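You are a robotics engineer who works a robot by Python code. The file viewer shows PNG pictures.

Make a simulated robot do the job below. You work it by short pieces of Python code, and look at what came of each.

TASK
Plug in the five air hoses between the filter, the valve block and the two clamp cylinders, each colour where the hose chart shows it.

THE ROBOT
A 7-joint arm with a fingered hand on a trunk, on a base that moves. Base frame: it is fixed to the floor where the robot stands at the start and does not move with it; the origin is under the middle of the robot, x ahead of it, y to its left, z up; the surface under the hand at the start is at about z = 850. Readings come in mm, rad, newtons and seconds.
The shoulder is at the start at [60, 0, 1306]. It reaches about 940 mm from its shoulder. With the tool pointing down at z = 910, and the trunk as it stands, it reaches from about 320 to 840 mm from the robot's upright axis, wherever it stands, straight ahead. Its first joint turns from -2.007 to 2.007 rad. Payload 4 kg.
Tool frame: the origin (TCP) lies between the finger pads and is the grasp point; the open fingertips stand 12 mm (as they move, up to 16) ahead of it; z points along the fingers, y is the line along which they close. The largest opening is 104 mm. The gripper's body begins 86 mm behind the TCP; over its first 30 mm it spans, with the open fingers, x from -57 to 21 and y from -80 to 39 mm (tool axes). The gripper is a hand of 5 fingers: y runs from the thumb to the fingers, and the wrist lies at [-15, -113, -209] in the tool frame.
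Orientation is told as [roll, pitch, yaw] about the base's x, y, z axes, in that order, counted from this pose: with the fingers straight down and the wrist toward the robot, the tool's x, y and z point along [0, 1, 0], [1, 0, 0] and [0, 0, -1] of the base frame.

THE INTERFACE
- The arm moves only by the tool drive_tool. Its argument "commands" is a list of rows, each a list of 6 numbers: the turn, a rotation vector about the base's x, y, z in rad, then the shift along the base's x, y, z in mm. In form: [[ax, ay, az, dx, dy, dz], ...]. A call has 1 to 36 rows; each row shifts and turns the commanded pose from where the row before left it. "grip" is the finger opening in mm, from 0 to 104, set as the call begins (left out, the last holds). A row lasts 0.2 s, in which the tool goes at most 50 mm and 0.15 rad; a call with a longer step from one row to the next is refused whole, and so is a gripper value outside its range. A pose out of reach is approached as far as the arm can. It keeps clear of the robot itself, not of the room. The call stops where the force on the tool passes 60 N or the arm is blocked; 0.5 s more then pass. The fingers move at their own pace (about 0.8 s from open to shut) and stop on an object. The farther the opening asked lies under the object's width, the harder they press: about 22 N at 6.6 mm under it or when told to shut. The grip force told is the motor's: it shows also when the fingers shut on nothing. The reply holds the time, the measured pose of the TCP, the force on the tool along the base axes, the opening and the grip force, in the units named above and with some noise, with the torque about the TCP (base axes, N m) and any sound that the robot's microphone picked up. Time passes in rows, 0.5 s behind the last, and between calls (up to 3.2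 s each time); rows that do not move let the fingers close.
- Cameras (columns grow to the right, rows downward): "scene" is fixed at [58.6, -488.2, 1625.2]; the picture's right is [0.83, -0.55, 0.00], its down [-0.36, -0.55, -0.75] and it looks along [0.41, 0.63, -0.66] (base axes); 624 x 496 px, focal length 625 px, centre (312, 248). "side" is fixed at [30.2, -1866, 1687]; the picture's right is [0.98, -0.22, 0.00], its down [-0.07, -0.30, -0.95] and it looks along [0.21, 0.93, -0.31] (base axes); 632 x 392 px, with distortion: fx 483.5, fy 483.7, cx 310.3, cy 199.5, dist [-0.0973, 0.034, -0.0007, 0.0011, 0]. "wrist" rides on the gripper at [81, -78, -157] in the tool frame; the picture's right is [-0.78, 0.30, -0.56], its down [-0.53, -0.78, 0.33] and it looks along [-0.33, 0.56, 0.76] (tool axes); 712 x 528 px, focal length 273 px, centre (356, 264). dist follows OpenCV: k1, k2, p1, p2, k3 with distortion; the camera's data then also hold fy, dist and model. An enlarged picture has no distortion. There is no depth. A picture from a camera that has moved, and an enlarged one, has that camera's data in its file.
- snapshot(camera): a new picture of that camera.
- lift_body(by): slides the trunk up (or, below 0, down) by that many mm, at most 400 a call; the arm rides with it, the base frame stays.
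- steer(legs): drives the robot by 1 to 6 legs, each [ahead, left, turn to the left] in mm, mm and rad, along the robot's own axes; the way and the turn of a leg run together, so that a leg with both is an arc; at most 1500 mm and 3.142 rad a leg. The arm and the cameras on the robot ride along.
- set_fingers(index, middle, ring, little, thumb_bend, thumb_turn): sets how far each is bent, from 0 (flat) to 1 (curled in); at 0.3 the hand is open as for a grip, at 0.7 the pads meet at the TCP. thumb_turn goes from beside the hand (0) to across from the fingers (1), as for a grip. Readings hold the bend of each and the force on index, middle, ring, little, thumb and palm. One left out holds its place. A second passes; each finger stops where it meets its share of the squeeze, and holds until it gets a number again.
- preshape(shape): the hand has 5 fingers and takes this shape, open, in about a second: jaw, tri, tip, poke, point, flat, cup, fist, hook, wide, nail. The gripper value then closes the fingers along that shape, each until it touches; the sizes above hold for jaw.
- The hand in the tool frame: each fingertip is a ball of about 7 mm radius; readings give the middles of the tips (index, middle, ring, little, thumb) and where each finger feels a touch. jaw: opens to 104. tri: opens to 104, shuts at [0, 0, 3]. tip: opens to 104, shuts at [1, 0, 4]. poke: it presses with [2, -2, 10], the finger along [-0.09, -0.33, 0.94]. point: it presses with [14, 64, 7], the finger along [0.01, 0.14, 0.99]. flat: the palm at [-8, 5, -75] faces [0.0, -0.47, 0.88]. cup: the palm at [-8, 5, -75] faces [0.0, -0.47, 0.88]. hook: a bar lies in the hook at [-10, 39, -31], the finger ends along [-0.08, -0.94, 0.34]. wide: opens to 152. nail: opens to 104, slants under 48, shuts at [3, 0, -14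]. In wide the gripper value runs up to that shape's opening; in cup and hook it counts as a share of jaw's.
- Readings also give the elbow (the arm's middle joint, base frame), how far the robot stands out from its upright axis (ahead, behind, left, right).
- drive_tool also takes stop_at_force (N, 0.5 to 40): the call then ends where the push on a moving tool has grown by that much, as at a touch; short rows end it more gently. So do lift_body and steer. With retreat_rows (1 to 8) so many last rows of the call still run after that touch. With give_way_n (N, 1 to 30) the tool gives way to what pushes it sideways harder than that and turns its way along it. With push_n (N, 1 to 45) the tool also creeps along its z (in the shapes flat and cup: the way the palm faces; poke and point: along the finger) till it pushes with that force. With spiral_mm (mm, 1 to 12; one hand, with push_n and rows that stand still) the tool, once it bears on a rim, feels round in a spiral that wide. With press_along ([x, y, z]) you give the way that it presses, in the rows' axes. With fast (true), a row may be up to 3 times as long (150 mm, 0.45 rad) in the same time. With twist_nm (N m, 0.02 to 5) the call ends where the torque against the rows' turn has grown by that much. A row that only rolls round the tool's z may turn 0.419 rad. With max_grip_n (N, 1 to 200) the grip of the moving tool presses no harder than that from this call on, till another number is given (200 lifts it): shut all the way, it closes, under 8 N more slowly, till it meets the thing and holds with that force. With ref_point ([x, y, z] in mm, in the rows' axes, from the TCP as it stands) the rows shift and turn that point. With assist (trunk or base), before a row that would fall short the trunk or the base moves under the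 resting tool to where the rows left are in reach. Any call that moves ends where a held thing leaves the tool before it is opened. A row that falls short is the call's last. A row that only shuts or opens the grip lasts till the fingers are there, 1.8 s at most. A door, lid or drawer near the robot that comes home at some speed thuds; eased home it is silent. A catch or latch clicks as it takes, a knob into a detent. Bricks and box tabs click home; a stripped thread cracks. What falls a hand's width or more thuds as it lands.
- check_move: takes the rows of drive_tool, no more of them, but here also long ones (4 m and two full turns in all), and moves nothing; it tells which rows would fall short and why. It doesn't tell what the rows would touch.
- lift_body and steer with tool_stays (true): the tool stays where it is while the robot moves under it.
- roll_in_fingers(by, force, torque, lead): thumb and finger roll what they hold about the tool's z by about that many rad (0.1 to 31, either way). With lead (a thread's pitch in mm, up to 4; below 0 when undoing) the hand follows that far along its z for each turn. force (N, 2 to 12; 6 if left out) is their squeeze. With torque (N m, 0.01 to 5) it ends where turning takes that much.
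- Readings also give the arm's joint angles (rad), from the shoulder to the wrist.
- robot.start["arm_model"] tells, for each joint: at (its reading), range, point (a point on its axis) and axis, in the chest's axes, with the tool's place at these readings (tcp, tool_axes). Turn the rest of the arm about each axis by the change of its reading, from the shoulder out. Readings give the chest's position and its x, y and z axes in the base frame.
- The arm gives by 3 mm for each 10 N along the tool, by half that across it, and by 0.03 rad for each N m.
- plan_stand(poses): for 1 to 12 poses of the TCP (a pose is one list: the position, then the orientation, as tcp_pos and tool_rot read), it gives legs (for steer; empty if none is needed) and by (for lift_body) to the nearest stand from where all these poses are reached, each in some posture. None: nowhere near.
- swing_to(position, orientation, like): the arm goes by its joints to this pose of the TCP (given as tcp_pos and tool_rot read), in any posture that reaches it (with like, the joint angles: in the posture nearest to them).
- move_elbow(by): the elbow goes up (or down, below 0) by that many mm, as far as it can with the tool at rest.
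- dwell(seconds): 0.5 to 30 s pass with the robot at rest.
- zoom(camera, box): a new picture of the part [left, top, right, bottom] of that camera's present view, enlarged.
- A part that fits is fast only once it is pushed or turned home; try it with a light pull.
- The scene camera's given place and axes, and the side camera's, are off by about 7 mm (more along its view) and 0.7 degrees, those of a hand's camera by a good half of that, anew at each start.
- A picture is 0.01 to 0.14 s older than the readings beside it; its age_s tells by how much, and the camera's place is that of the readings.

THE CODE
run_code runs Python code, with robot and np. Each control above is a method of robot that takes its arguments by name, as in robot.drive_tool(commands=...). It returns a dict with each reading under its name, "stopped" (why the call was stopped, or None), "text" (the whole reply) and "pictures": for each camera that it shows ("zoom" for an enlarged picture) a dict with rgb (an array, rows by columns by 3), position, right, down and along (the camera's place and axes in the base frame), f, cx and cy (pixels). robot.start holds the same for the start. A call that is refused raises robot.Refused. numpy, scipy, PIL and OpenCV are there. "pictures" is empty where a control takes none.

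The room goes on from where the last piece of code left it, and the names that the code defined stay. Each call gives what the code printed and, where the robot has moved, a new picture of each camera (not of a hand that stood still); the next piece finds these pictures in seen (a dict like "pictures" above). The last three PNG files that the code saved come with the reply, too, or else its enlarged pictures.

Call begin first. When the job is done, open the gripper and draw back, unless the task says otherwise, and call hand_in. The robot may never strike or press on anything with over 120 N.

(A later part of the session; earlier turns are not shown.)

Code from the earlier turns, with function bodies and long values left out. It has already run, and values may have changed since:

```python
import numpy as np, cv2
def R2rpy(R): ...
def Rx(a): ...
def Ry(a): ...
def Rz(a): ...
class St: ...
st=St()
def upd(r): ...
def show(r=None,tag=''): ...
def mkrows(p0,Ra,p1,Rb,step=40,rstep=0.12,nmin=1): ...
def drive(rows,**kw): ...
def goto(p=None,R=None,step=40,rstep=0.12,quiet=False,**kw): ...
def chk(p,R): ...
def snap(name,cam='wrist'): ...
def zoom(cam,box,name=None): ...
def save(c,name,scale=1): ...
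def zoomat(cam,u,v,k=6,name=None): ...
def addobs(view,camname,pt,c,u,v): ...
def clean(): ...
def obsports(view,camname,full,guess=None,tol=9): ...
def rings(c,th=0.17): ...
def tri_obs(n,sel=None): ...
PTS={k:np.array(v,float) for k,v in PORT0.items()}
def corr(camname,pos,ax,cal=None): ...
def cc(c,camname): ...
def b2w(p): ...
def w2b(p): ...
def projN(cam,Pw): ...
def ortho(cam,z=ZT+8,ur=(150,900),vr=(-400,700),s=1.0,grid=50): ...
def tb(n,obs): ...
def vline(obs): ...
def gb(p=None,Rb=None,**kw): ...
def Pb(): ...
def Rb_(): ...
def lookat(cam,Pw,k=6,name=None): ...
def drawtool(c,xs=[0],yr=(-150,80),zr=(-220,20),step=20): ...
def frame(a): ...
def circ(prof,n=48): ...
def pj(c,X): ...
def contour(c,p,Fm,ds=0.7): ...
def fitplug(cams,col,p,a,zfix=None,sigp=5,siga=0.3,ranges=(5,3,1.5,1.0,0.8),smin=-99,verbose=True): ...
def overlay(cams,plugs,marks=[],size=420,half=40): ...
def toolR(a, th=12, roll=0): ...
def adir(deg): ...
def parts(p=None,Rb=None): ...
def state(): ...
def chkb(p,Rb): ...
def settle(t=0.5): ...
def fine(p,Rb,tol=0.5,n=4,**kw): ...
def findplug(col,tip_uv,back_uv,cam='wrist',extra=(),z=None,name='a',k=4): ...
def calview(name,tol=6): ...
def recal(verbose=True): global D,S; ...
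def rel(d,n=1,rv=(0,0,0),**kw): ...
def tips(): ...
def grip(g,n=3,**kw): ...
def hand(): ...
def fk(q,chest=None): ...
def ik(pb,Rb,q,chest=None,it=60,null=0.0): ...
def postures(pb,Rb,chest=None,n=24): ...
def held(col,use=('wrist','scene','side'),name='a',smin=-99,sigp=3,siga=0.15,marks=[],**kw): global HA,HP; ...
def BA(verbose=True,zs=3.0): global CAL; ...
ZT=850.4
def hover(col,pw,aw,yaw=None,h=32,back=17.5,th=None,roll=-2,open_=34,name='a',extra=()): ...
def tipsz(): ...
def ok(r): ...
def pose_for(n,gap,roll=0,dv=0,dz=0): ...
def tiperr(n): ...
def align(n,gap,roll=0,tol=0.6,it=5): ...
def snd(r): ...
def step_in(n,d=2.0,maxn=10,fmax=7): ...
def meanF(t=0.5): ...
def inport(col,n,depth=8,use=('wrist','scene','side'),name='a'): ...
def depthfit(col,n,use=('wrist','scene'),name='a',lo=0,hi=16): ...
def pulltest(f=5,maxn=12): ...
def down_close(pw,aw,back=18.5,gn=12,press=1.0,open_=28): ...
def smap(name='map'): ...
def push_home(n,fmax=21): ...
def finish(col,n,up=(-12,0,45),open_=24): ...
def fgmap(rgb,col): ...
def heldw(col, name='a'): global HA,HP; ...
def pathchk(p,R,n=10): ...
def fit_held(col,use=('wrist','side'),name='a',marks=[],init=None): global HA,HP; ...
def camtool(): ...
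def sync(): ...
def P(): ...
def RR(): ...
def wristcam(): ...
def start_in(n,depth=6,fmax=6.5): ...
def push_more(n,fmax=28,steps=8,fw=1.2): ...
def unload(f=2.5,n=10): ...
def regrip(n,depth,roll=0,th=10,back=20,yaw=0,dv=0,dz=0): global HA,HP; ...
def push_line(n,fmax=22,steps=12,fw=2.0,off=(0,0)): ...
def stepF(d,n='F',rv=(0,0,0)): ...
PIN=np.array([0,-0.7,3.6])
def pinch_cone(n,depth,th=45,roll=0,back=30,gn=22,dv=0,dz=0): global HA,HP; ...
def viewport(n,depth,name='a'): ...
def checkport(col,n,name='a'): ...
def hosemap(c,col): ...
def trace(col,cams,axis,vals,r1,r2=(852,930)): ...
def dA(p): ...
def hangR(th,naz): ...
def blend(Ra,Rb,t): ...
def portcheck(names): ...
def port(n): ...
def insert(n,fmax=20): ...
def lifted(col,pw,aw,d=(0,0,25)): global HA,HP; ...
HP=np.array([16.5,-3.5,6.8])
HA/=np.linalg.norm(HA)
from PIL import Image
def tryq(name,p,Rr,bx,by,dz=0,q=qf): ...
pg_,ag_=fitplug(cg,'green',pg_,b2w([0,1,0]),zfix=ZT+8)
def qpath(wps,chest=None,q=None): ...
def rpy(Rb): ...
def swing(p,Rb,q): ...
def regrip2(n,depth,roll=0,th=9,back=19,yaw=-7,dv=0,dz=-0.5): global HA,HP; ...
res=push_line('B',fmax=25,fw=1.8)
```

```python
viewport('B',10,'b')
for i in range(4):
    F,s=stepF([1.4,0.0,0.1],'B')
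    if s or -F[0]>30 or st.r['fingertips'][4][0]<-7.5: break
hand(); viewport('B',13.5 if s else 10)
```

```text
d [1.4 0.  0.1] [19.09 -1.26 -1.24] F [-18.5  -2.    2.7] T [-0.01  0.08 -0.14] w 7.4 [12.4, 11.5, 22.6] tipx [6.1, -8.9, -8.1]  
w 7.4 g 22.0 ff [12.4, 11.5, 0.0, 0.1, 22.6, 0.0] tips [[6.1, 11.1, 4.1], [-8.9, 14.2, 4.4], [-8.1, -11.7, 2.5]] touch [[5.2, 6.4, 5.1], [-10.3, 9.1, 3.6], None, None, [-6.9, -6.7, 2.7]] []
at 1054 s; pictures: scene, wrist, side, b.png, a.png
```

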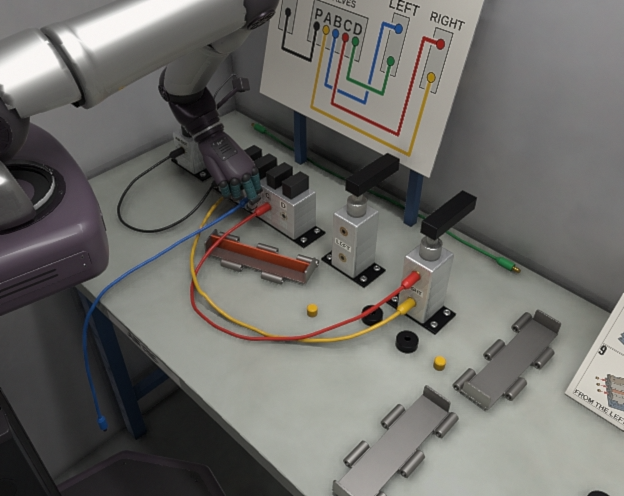

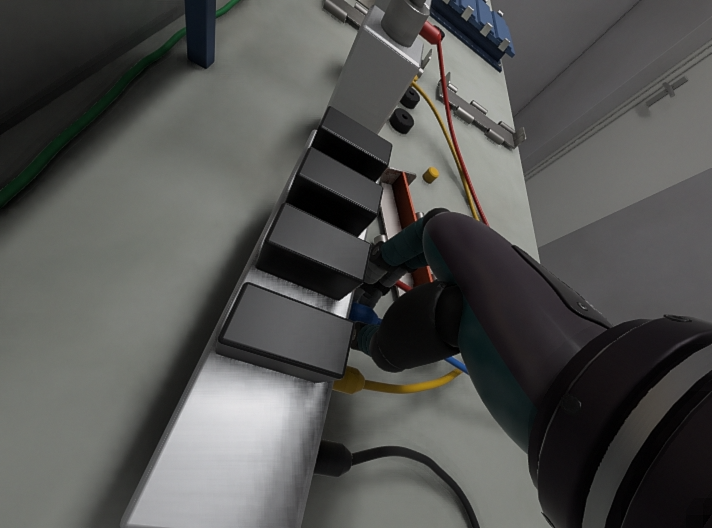

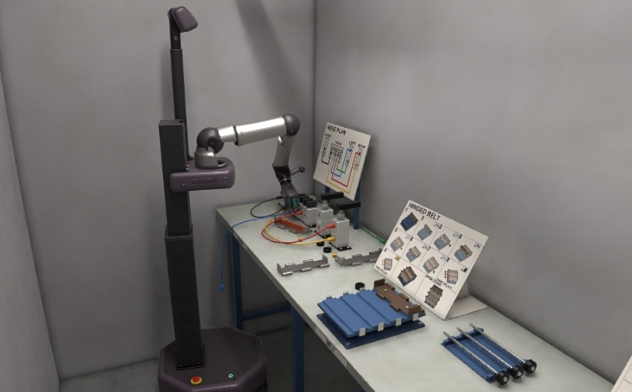

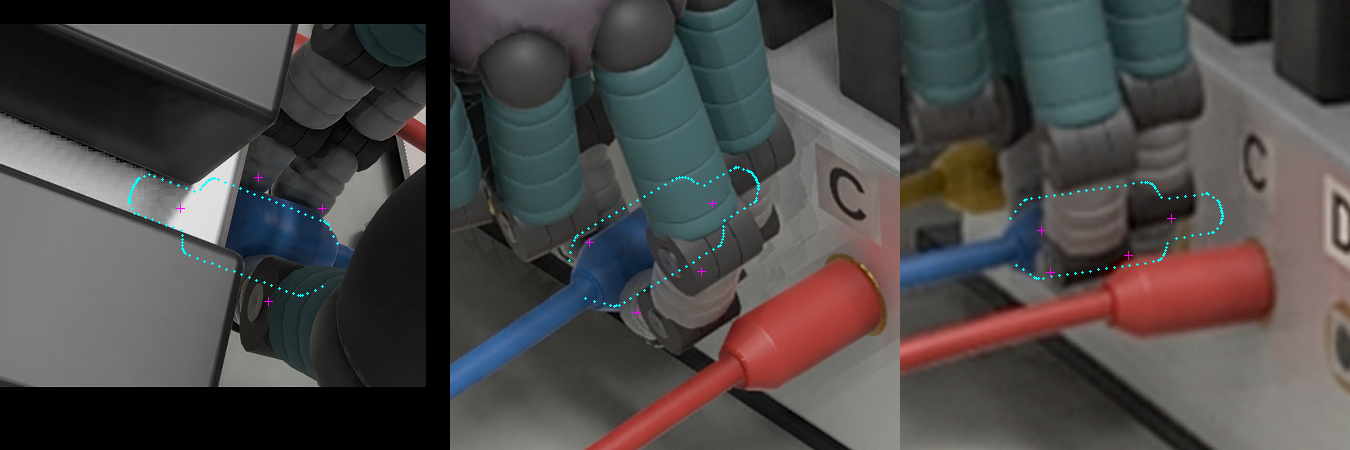

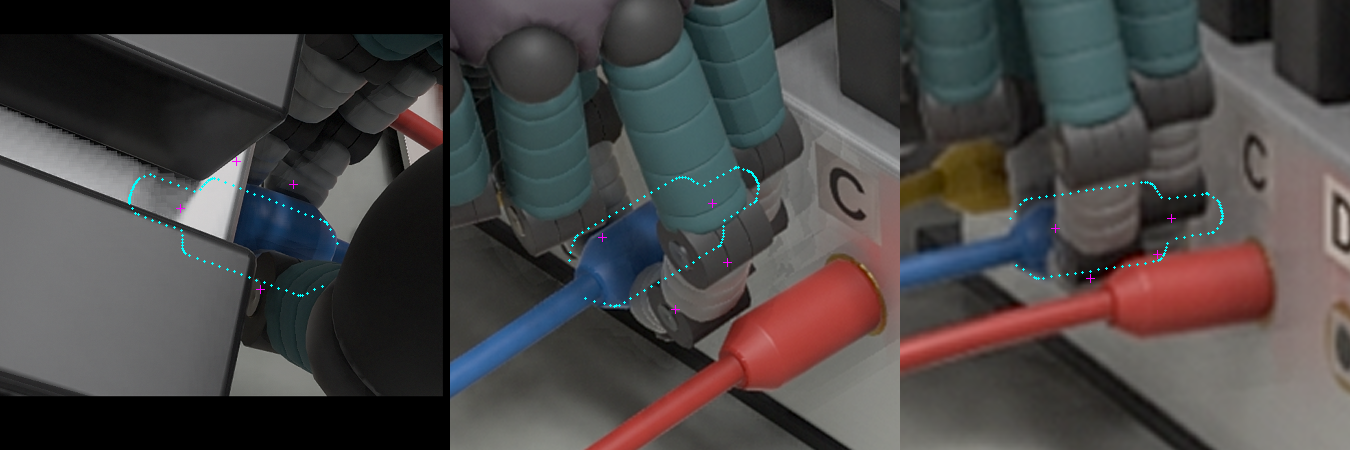

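```python
unload(); grip(24,3); ok(rel([-14,0,45],6,stop_at_force=5)); ok(rel([-25,0,10],3))
r=upd(robot.preshape(shape='tip')); grip(26,3); settle(); hand(); print(PIN)
viewport('B',10)
```

```text
unloaded [-2.27 -0.52 -0.05] [538.37 249.94 902.63]
w 25.6 g 0.1 ff [0.0, 0.1, 0.0, 0.1, 0.1, 0.0] tips [[-0.3, 20.2, 4.5], [-8.0, -3.5, -46.6], [-0.5, -21.4, 2.6]] touch None []
[ 0.  -0.7  3.6]
at 1067 s; pictures: scene, wrist, side, a.png
```

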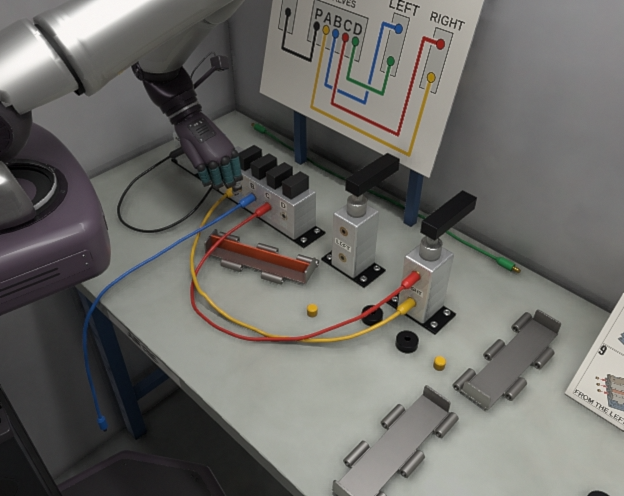

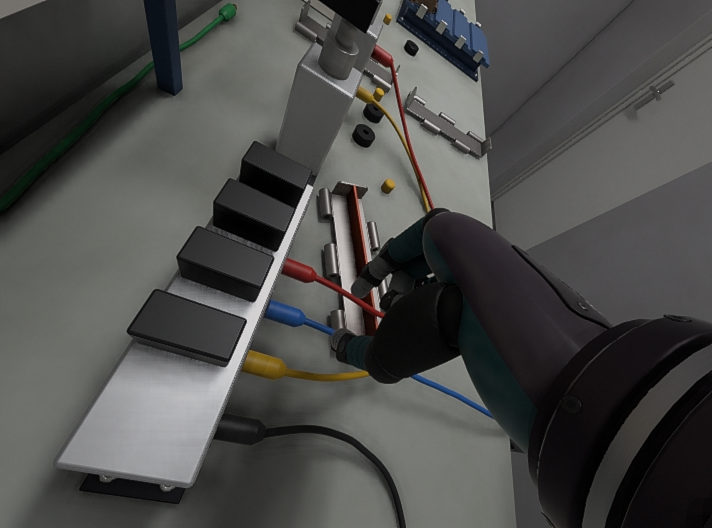

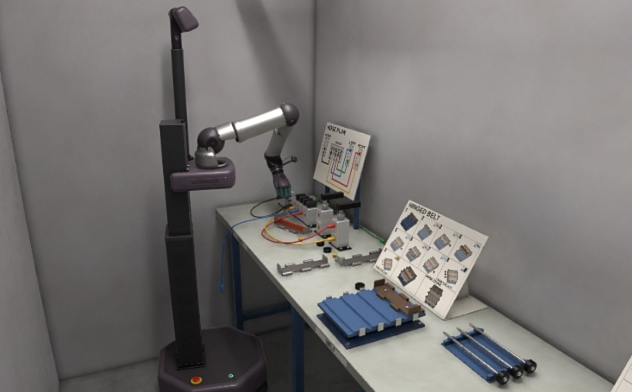

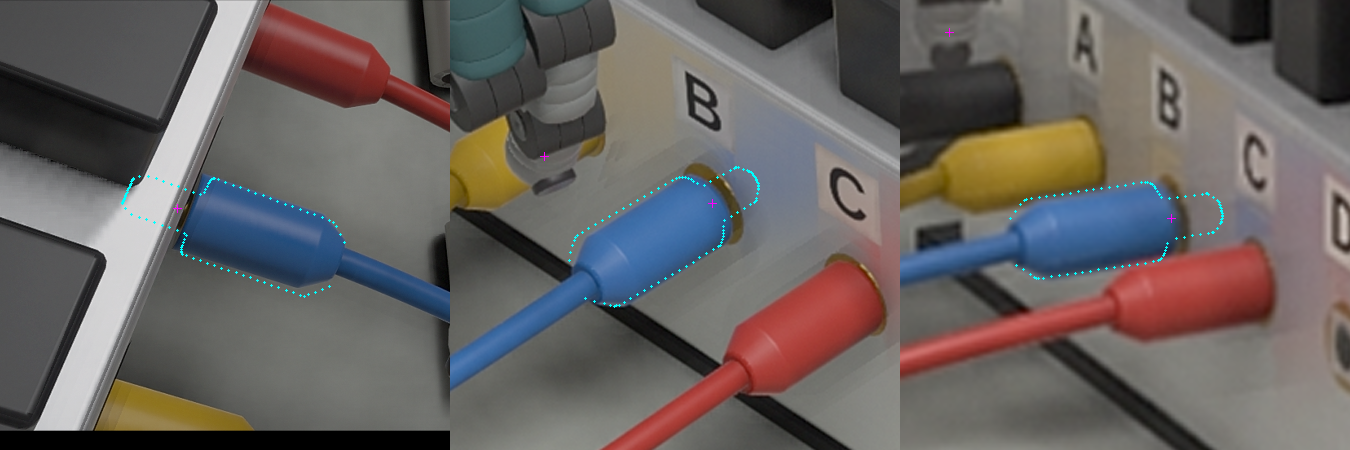

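```python
pinch_cone('B',11,th=40,roll=0,back=29.5)
viewport('B',11,'b')
for i in range(14):
    pin=Pb()+Rb_()@PIN; e=pin-port('B')
    F,s=stepF([1.8,np.clip(-0.4*e[1],-.6,.6),np.clip(-0.4*e[2],-.6,.6)],'B')
    if s or -F[0]>32 or st.r['stopped'] or st.r['fingertips'][4][0]<-6: break
print(s); hand(); viewport('B',13.5 if s else 11)
```

```text
pinch err [-0.5   0.28 -0.19] [array([524.2, 228.7, 900.4]), array([485.6, 252.5, 934.7]), array([522.8, 270.3, 901.6])] [ 0.02 -0.19  0.07]
w 1.5 g 5.3 ff [7.5, 0.1, 0.0, 0.0, 5.4, 0.0] tips [[1.0, 9.0, 4.3], [-8.4, -3.8, -52.0], [0.0, -12.3, 3.0]] touch [[3.0, 6.3, 7.1], None, None, None, [1.4, -7.4, 6.4]] []
[-3.55 -1.3   1.27] [-0.01  0.02 -0.03]
 d [1.8 0.1 0.1] [11.33  1.48 -0.03] F [-5.3 -2.   1. ] T [ 0.03 -0.01  0.01] w 1.6 [8.9, 0.0, 5.7] tipx [1.0, -8.4, -1.6]  
 d [ 1.8 -0.5  0.1] [11.64  1.5  -0.21] F [-7.8 -1.5  1.3] T [ 0.01 -0.   -0.07] w 1.6 [10.1, 0.0, 6.1] tipx [1.2, -8.4, -1.2]  
 d [ 1.8 -0.5  0.1] [13.3   0.42  0.12] F [-8.5 -0.8  0.5] T [0.02 0.04 0.  ] w 1.6 [9.7, 0.0, 6.9] tipx [1.2, -8.4, -1.0]  
 d [ 1.8 -0.   0. ] [13.87 -0.06 -0.27] F [-12.2  -0.7   0.9] T [-0.    0.04 -0.03] w 1.5 [10.8, 0.1, 8.0] tipx [1.2, -8.4, -2.1]  
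 d [1.8 0.2 0.1] [16.14  0.13 -1.11] F [-13.5  -0.8   1. ] T [-0.01  0.01 -0.04] w 1.5 [11.4, 0.0, 7.7] tipx [1.2, -8.4, -2.1] {'heard': 'snap'} 
True
w 1.5 g 5.4 ff [11.4, 0.0, 0.1, 0.1, 7.7, 0.0] tips [[1.2, 10.2, 5.0], [-8.4, -3.8, -52.0], [-2.1, -12.0, 2.2]] touch [[2.2, 5.5, 7.6], None, None, None, [-0.8, -7.4, 5.7]] ['heard: snap']
at 1080 s; pictures: scene, wrist, side, b.png, a.png
```

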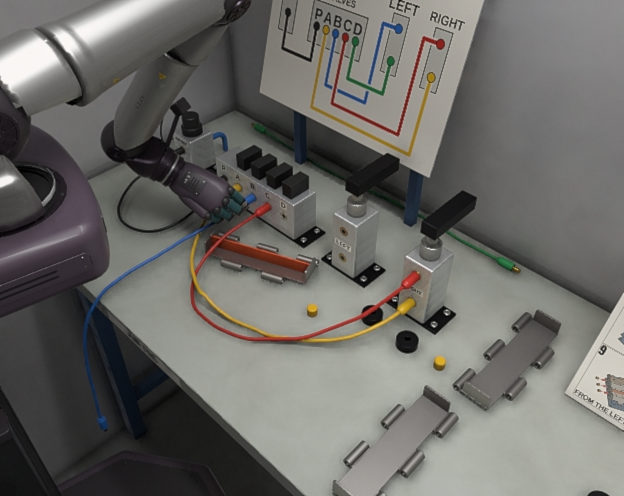

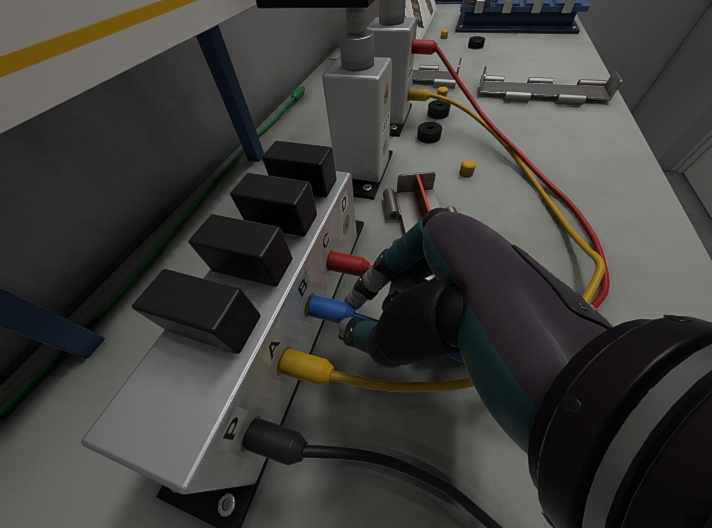

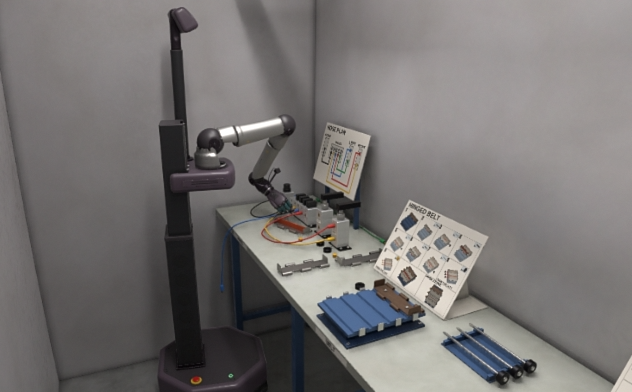

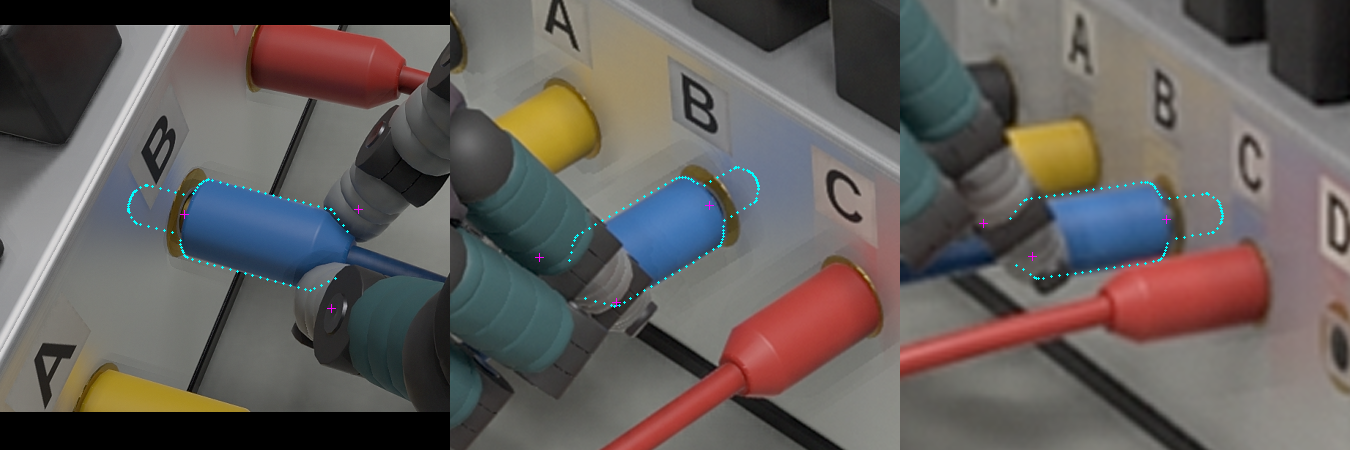

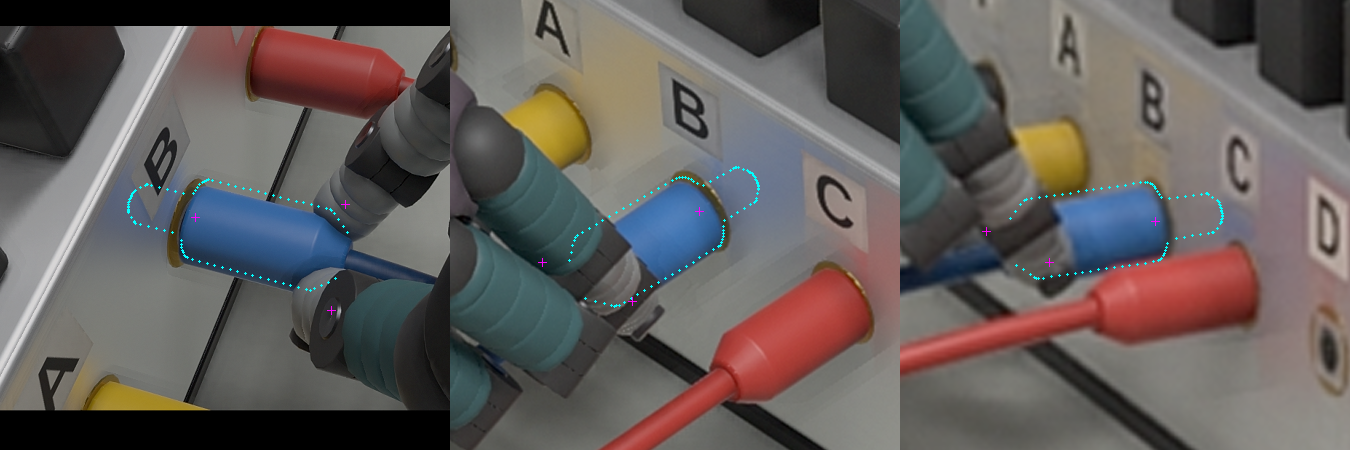

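```python
def pull_tip(n,fw=13):
    unload(); grip(24,3); ok(rel([fw,0,0],4,stop_at_force=4)); grip(0,5,max_grip_n=15); hand()
    F=pulltest(4.5,maxn=8); rel([2.5,0,0]); grip(26,3); ok(rel([-22,0,50],6,stop_at_force=5)); settle(); return F
pull_tip('B'); checkport('blue','B'); state()
```

```text
unloaded [-0.91 -0.86 -0.71] [521.3  248.29 905.08]
w 11.9 g 15.2 ff [13.3, 0.0, 0.1, 0.0, 13.3, 0.1] tips [[4.4, 10.9, 4.5], [-7.6, -2.7, -56.7], [1.2, -13.6, 1.7]] touch [[2.3, 7.2, 5.4], None, None, None, [0.6, -8.5, 2.6]] []
 pull [531.9  248.44 904.52] [-0.8 -1.4  0.2] [] 
 pull [535.39 249.34 904.2 ] [ 0.3 -1.1  1.9] [] 
 pull [533.24 249.81 904.61] [3.5 0.4 2.9] [] 
 pull [531.8  248.28 907.15] [ 1.7 -0.   4.7] [] 
 pull [531.95 248.4  907.37] [ 0.8 -0.5  6. ] [] 
 pull [531.47 248.99 908.46] [ 2.  -1.9  5.5] [] 
 pull [529.21 250.21 908.13] [ 3.  -0.8  4.7] [] 
 pull [528.87 249.95 908.79] [ 2.4 -0.3  4. ] [] 
tcp b [506.6 248.8 957.7] q [-0.244, 1.316, 0.679, 2.014, 1.203, -1.555, 0.785] elbow [ 449.  165. 1384.] {'wrist': array([ 361.,  362., 1109.]), 'cam': array([ 468.,  326., 1130.])} F [0.6 0.4 0.3] w 26.5 0.1
at 1102 s; pictures: scene, wrist, side, a.png
```

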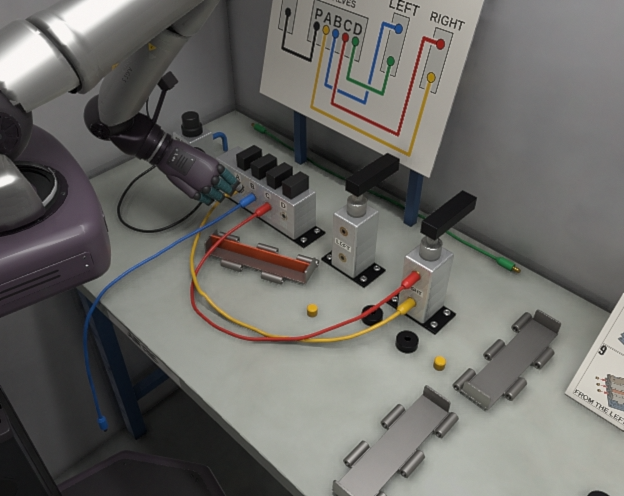

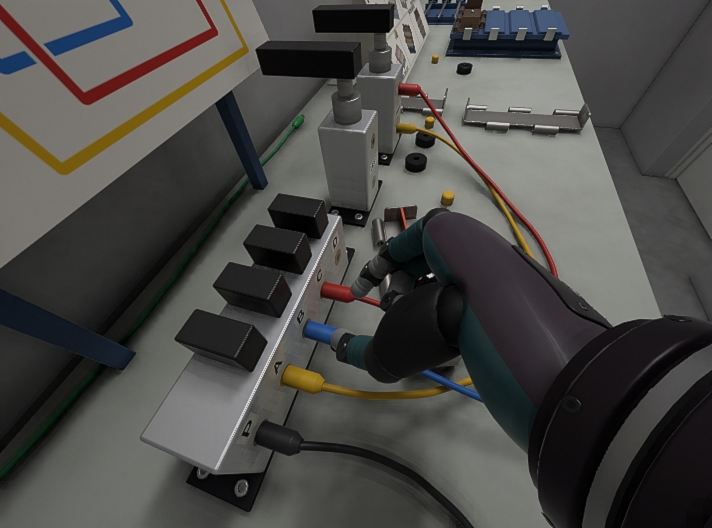

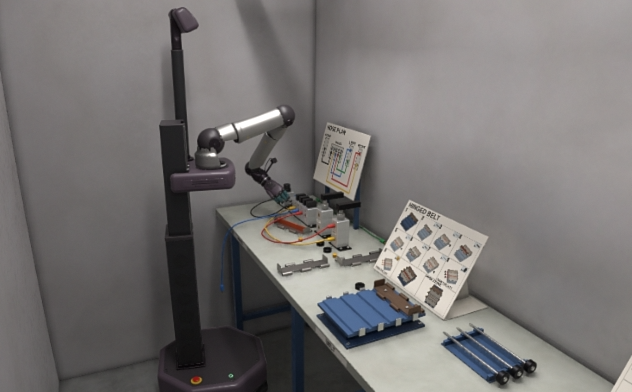

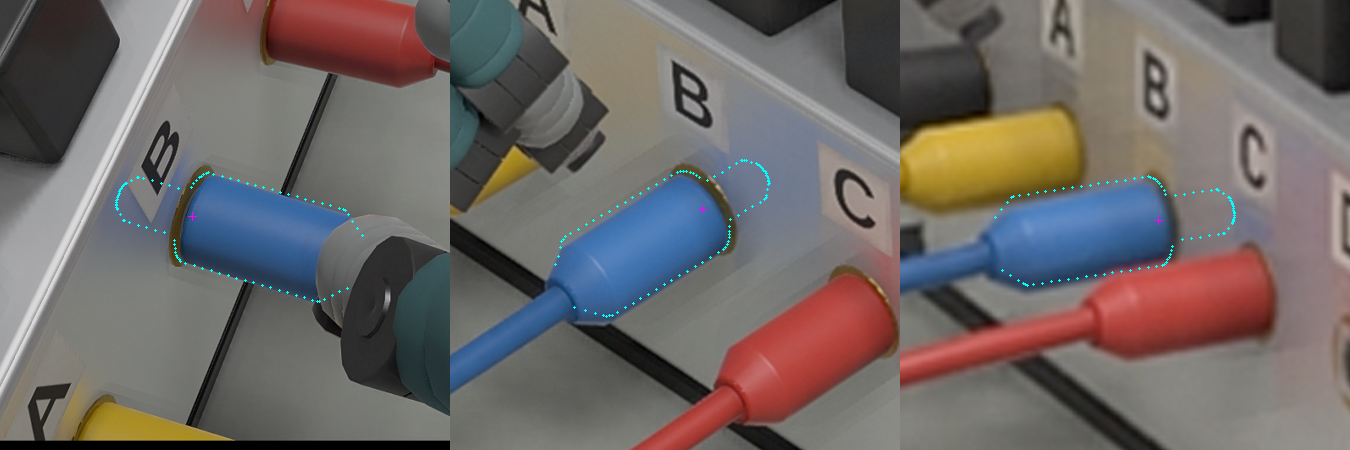

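```python
ok(rel([-30,0,15],4)); settle()
for col,n in (('black','P'),('yellow','A'),('red','C'),('blue','B')):
    print(n,end=' '); depthfit(col,n,use=('wrist','scene','side'),name='a' if n=='B' else '',lo=8)
c=lookat('wrist',PTS['B']-b2w([12,-15,0]),4); Image.fromarray(c['rgb']).save('b.png')
```

```text
P depth {'wrist': (15.75, 9.5), 'scene': (15.75, 1.9), 'side': (14.0, 6.3)}
A depth {'wrist': (11.25, 12.5), 'scene': (10.5, 6.5), 'side': (11.0, 9.6)}
C depth {'wrist': (11.5, 13.2), 'scene': (15.0, 9.9), 'side': (13.5, 10.8)}
B depth {'wrist': (11.5, 21.0), 'scene': (13.25, 9.6), 'side': (13.0, 7.4)}
at 1104 s; pictures: scene, wrist, side, a.png, b.png
```

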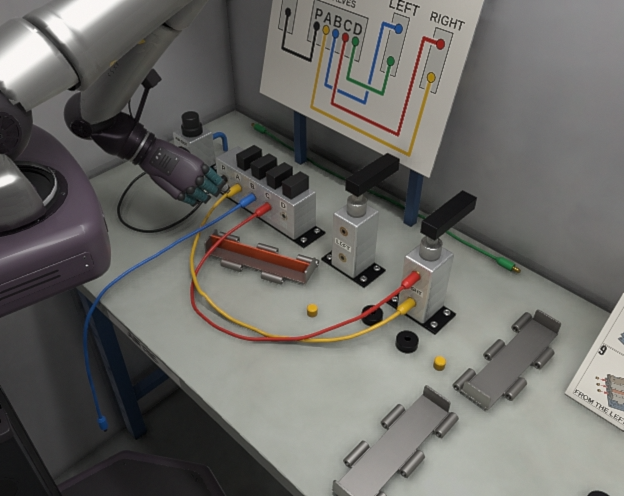

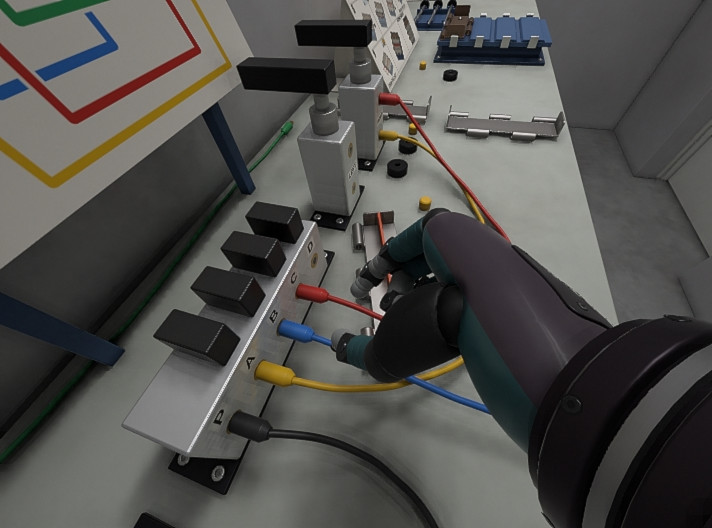

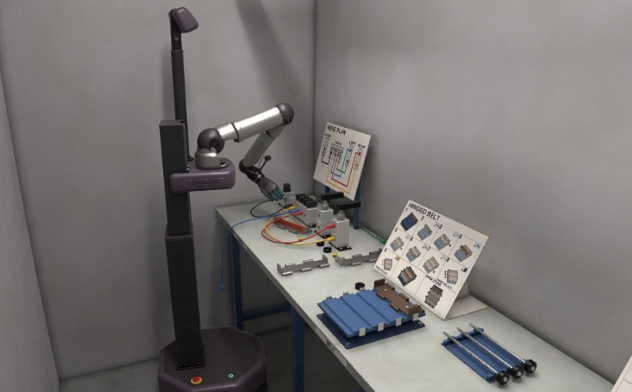

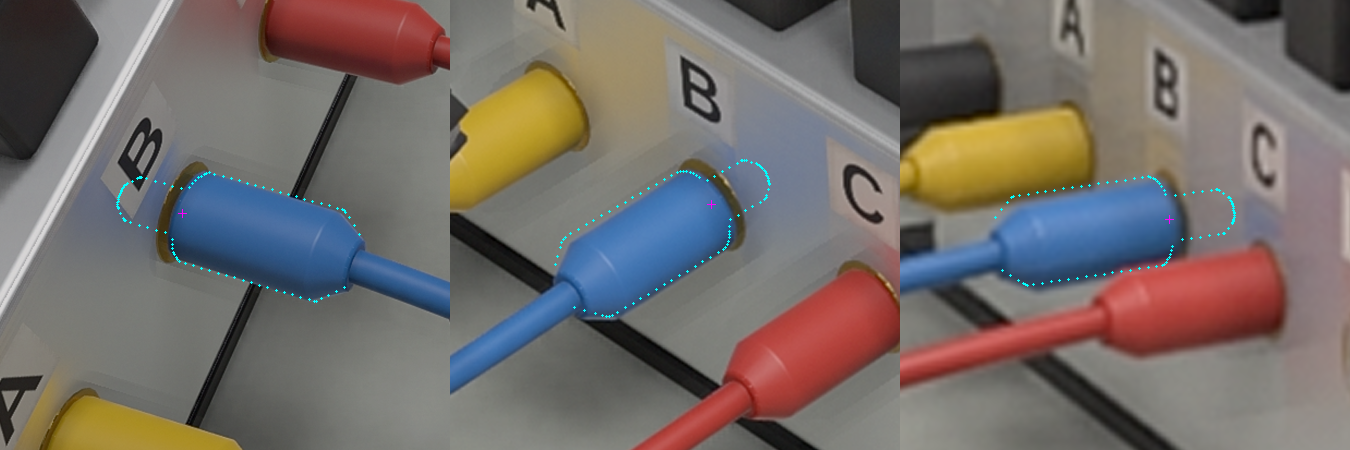

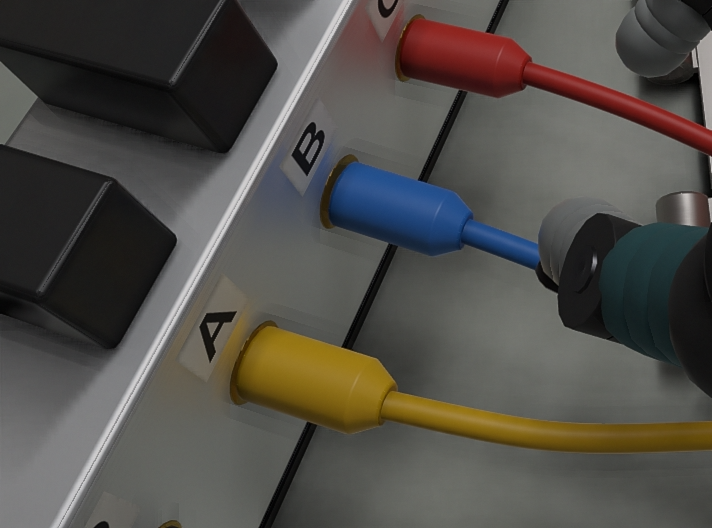

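```python
r=upd(robot.preshape(shape='tri')); grip(24,3)
R=toolR(adir(-7),9,0); p=port('B')+[-0.5-19,0,-0.8]-R@np.array([0,-1.0,3.4])
ok(gb(p+[-8,0,40],R,step=10,quiet=True,stop_at_force=5))
regrip2('B',13.5,back=19.5,dz=-1)
finish('blue','B'); ok(rel([-45,0,40],6)); settle(); checkport('blue','B')
```

```text
regrip err [-1.15  1.19  1.08] [array([544. , 228. , 900.5]), array([525.7, 229.8, 897.4]), array([539.9, 267.4, 899.5])]
w 7.3 g 21.8 ff [10.0, 12.7, 0.0, 0.1, 21.7, 0.0] tips [[8.1, 9.7, 4.2], [-6.7, 10.5, 3.7], [0.6, -15.0, 2.3]] touch [[9.2, 6.2, 5.2], [-6.6, 6.7, 4.9], None, None, [1.3, -9.3, 4.3]] []
[-2.62  1.34  0.76] [0.03, 0.0, -0.03]
 pull [534.72 248.37 902.91] [-2.1  1.6 -0.4] [] 
 pull [534.37 248.39 902.99] [0.6 1.2 0.4] [] 
 pull [533.67 248.1  903.44] [2.9 0.4 0.1] [] 
 pull [532.72 249.72 902.41] [ 4.5 -0.2 -0.2] [] 
 pull [532.48 248.96 903.66] [ 6.9  0.2 -0.1] []
at 1132 s; pictures: scene, wrist, side, a.png
```

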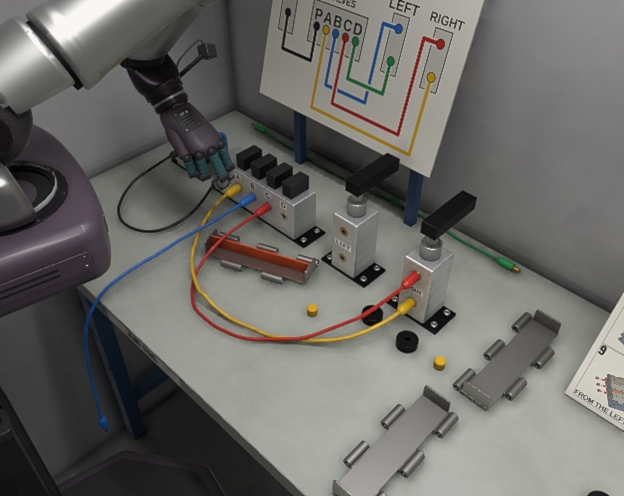

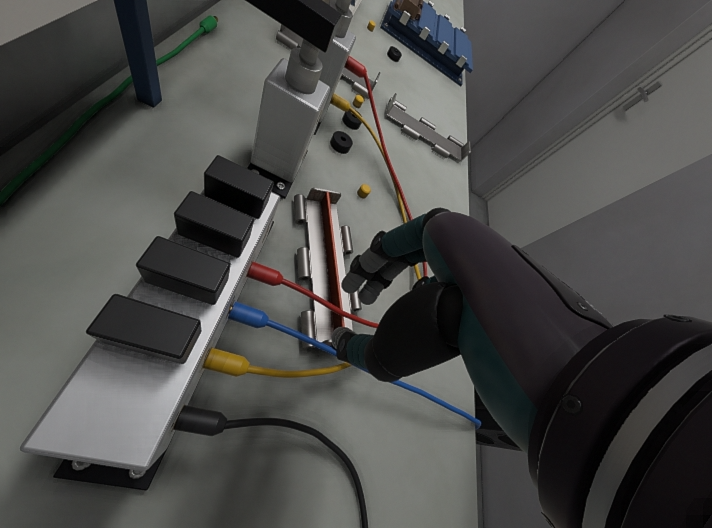

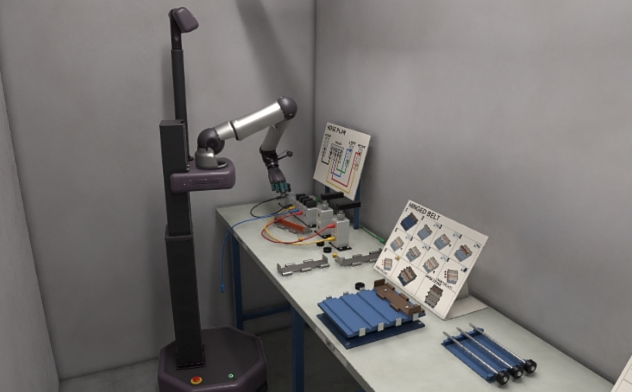

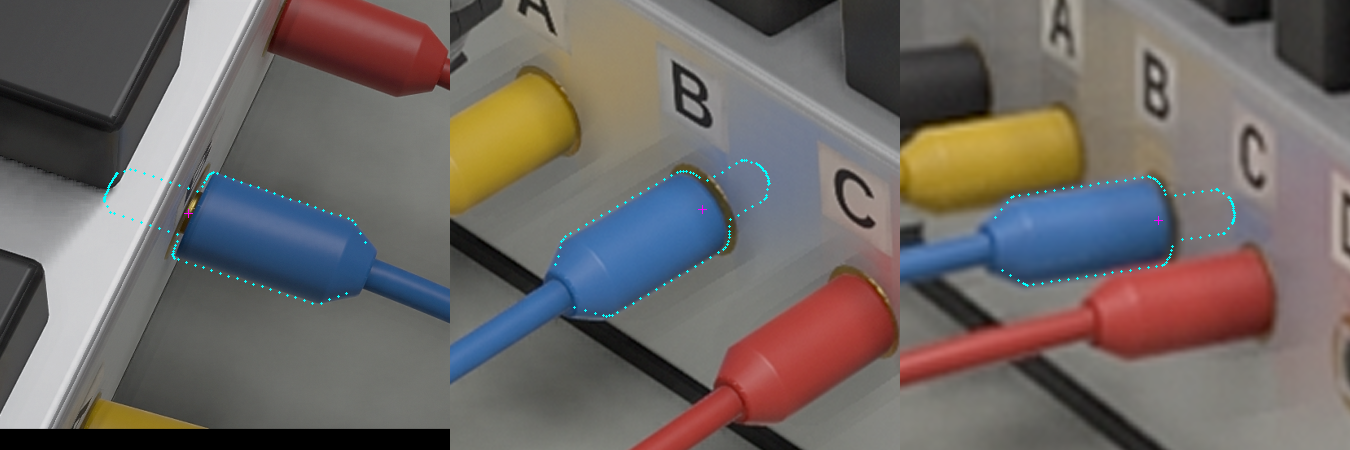

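```python
ok(gb([500,340,1100],toolR(adir(45),8),step=25,quiet=True,stop_at_force=8))
ok(gb([650,470,1080],toolR(adir(90),0),step=25,quiet=True,stop_at_force=8))
r=upd(robot.preshape(shape='point')); print(r['fingertips'],r['bend']); settle(); state()
cg=[lookat('wrist',pg_,5),lookat('scene',pg_)]
pg_,ag_=fitplug(cg,'green',pg_,ag_,zfix=ZT+8)
c=lookat('side',P(),6); Image.fromarray(c['rgb']).save('a.png')
```

```text
[[13.7, 66.1, -1.5], [-8.6, -8.3, -52.4], [-24.9, -9.7, -60.0], [-37.1, -10.4, -60.1], [19.2, 32.6, -25.9]] [0.26, 0.96, 0.98, 0.95, 0.97, 0.59]
tcp b [ 650.7  471.  1079.8] q [-0.199, 1.162, 1.054, 1.47, 1.358, -1.037, -1.553] elbow [ 434.  155. 1436.] {'wrist': array([ 538.,  455., 1289.]), 'cam': array([ 573.,  551., 1237.])} F [ 0.3 -0.6 -0.1] w 95.9 0.1
green bench p [775.35 489.82 858.36] axis [0. 1. 0.] n [167, 130] med 0.14
at 1153 s; pictures: scene, wrist, side, a.png
```

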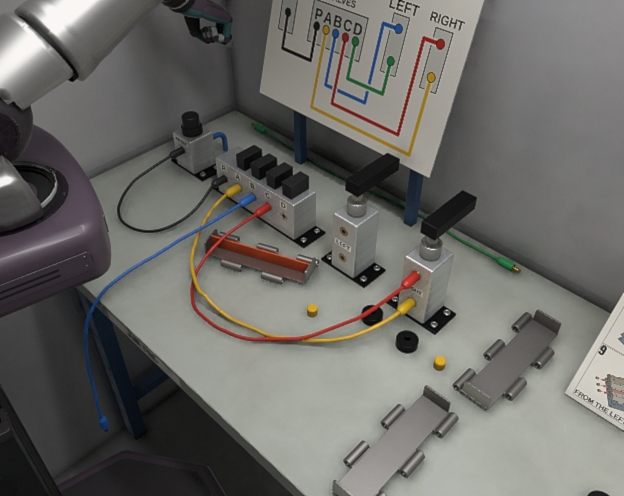

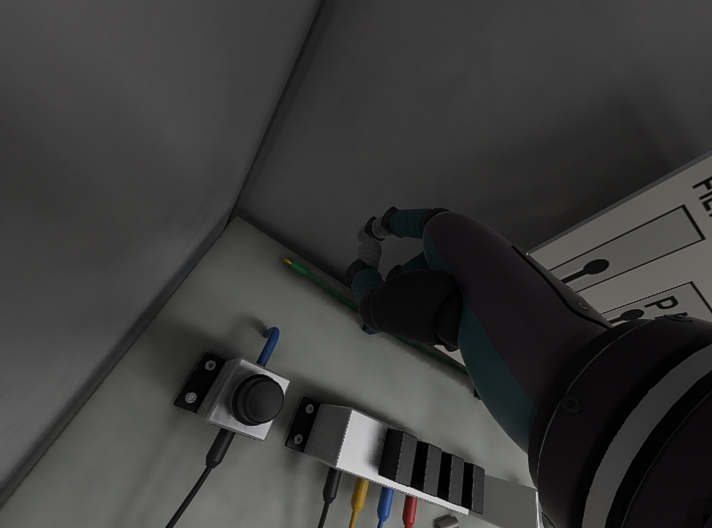

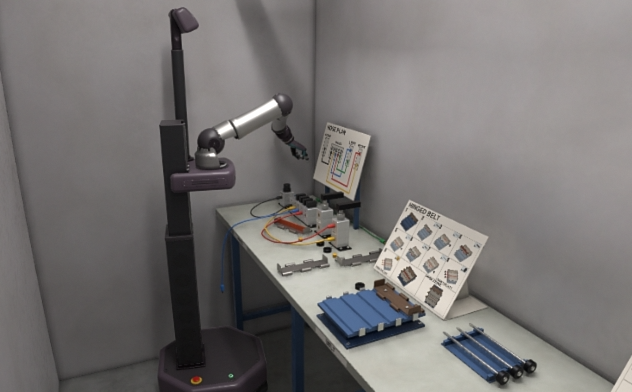

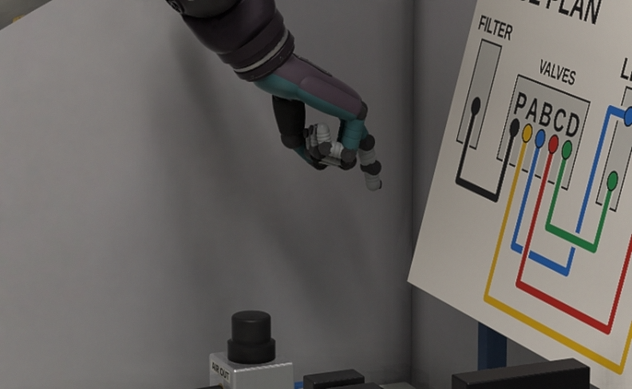

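```python
TI=np.array([13.7,66.1,-1.5])
def tipgo(t,roll,**kw):
    R=toolR(adir(90),0,roll); return gb(np.array(t,float)-R@TI,R,quiet=True,**kw)
ok(tipgo([785,473,980],0,step=15,stop_at_force=5)); ok(tipgo([792,473,885],0,step=12,stop_at_force=4)); settle()
print(w2b(tips()[0])); state()
cams=[lookat('wrist',pg_,4),lookat('scene',pg_)]
save(overlay(cams,[(pg_,ag_)],tips(),size=600,half=70),'a')
```

```text
[789.34 471.33 886.05]
tcp b [726.3 458.8 885.7] q [-0.328, 1.59, 0.869, 1.014, 1.159, -0.787, -1.587] elbow [ 460.  196. 1293.] {'wrist': array([ 613.,  444., 1095.]), 'cam': array([ 648.,  540., 1042.])} F [ 0.5  0.3 -0.7] w 95.9 0.1
at 1168 s; pictures: scene, wrist, side, a.png
```

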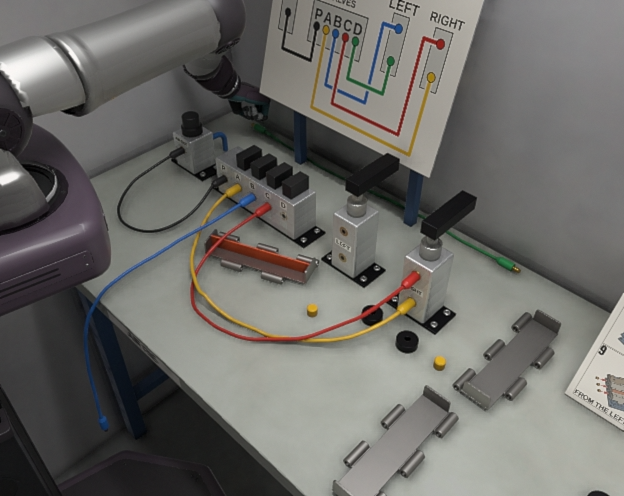

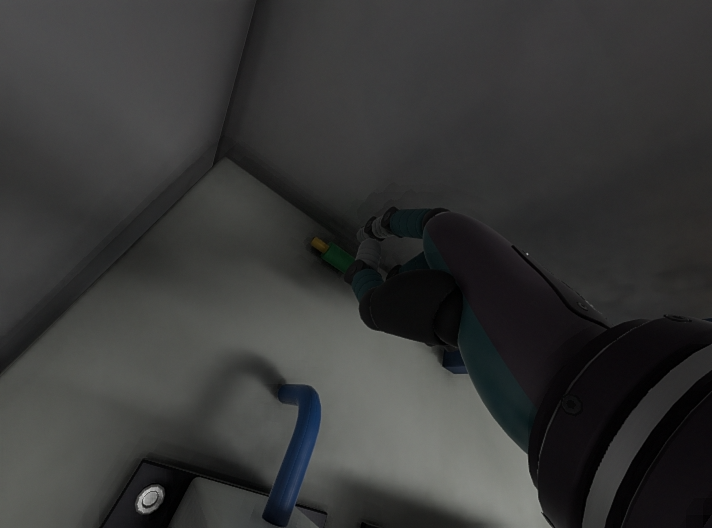

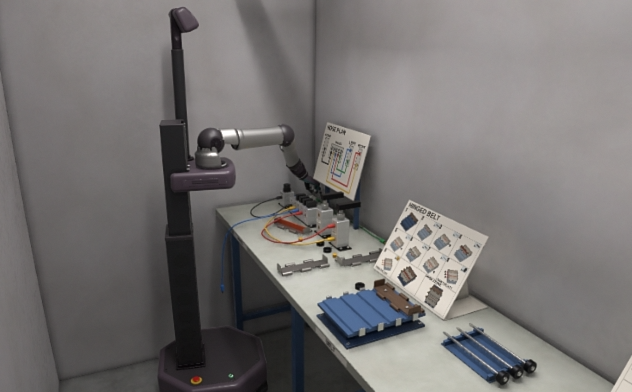

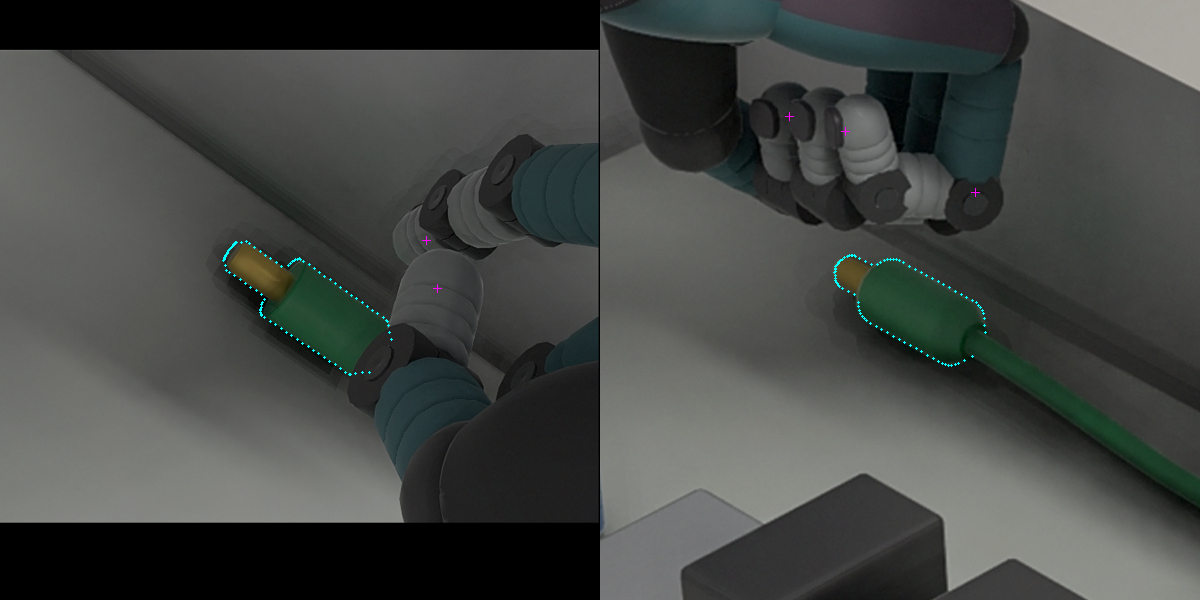

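```python
r=tipgo([793,473,860],0,step=4,stop_at_force=3); print(r['stopped'],w2b(tips()[0]),r['finger forces'],r['force'])
if not r['stopped']:
    for u,ro in ((780,3),(767,8),(754,14),(741,19)):
        r=tipgo([u,473+(793-u)*0.05,860],ro,step=4,rstep=0.03,stop_at_force=4); print(r['stopped'],w2b(tips()[0]),r['finger forces'],w2b(r['force']).round(1))
        if r['stopped']: break
settle()
cams=[lookat('wrist',pg_-b2w([35,0,0]),4),lookat('scene',pg_-b2w([35,0,0]))]
save(overlay(cams,[(pg_-b2w([49,0,0]),ag_)],tips(),size=600,half=70),'a')
```

```text
None [789.96 471.08 856.8 ] [0.0, 0.1, 0.1, 0.1, 0.0, 0.0] [0.1, -0.5, 0.0]
None [775.58 472.98 858.12] [0.1, 0.0, 0.0, 0.0, 0.0, 0.1] [ 0.3  0.9 -0.4]
None [766.31 472.41 861.42] [0.1, 0.0, 0.1, 0.0, 0.0, 0.2] [-0.7  0.2 -1. ]
None [749.57 472.99 857.12] [0.1, 0.0, 0.1, 0.0, 0.0, 0.0] [ 0.2 -0.6  0. ]
None [738.21 473.94 861.8 ] [0.1, 0.1, 0.1, 0.0, 0.0, 0.1] [ 0.4  0.3 -0.5]
at 1181 s; pictures: scene, wrist, side, a.png
```

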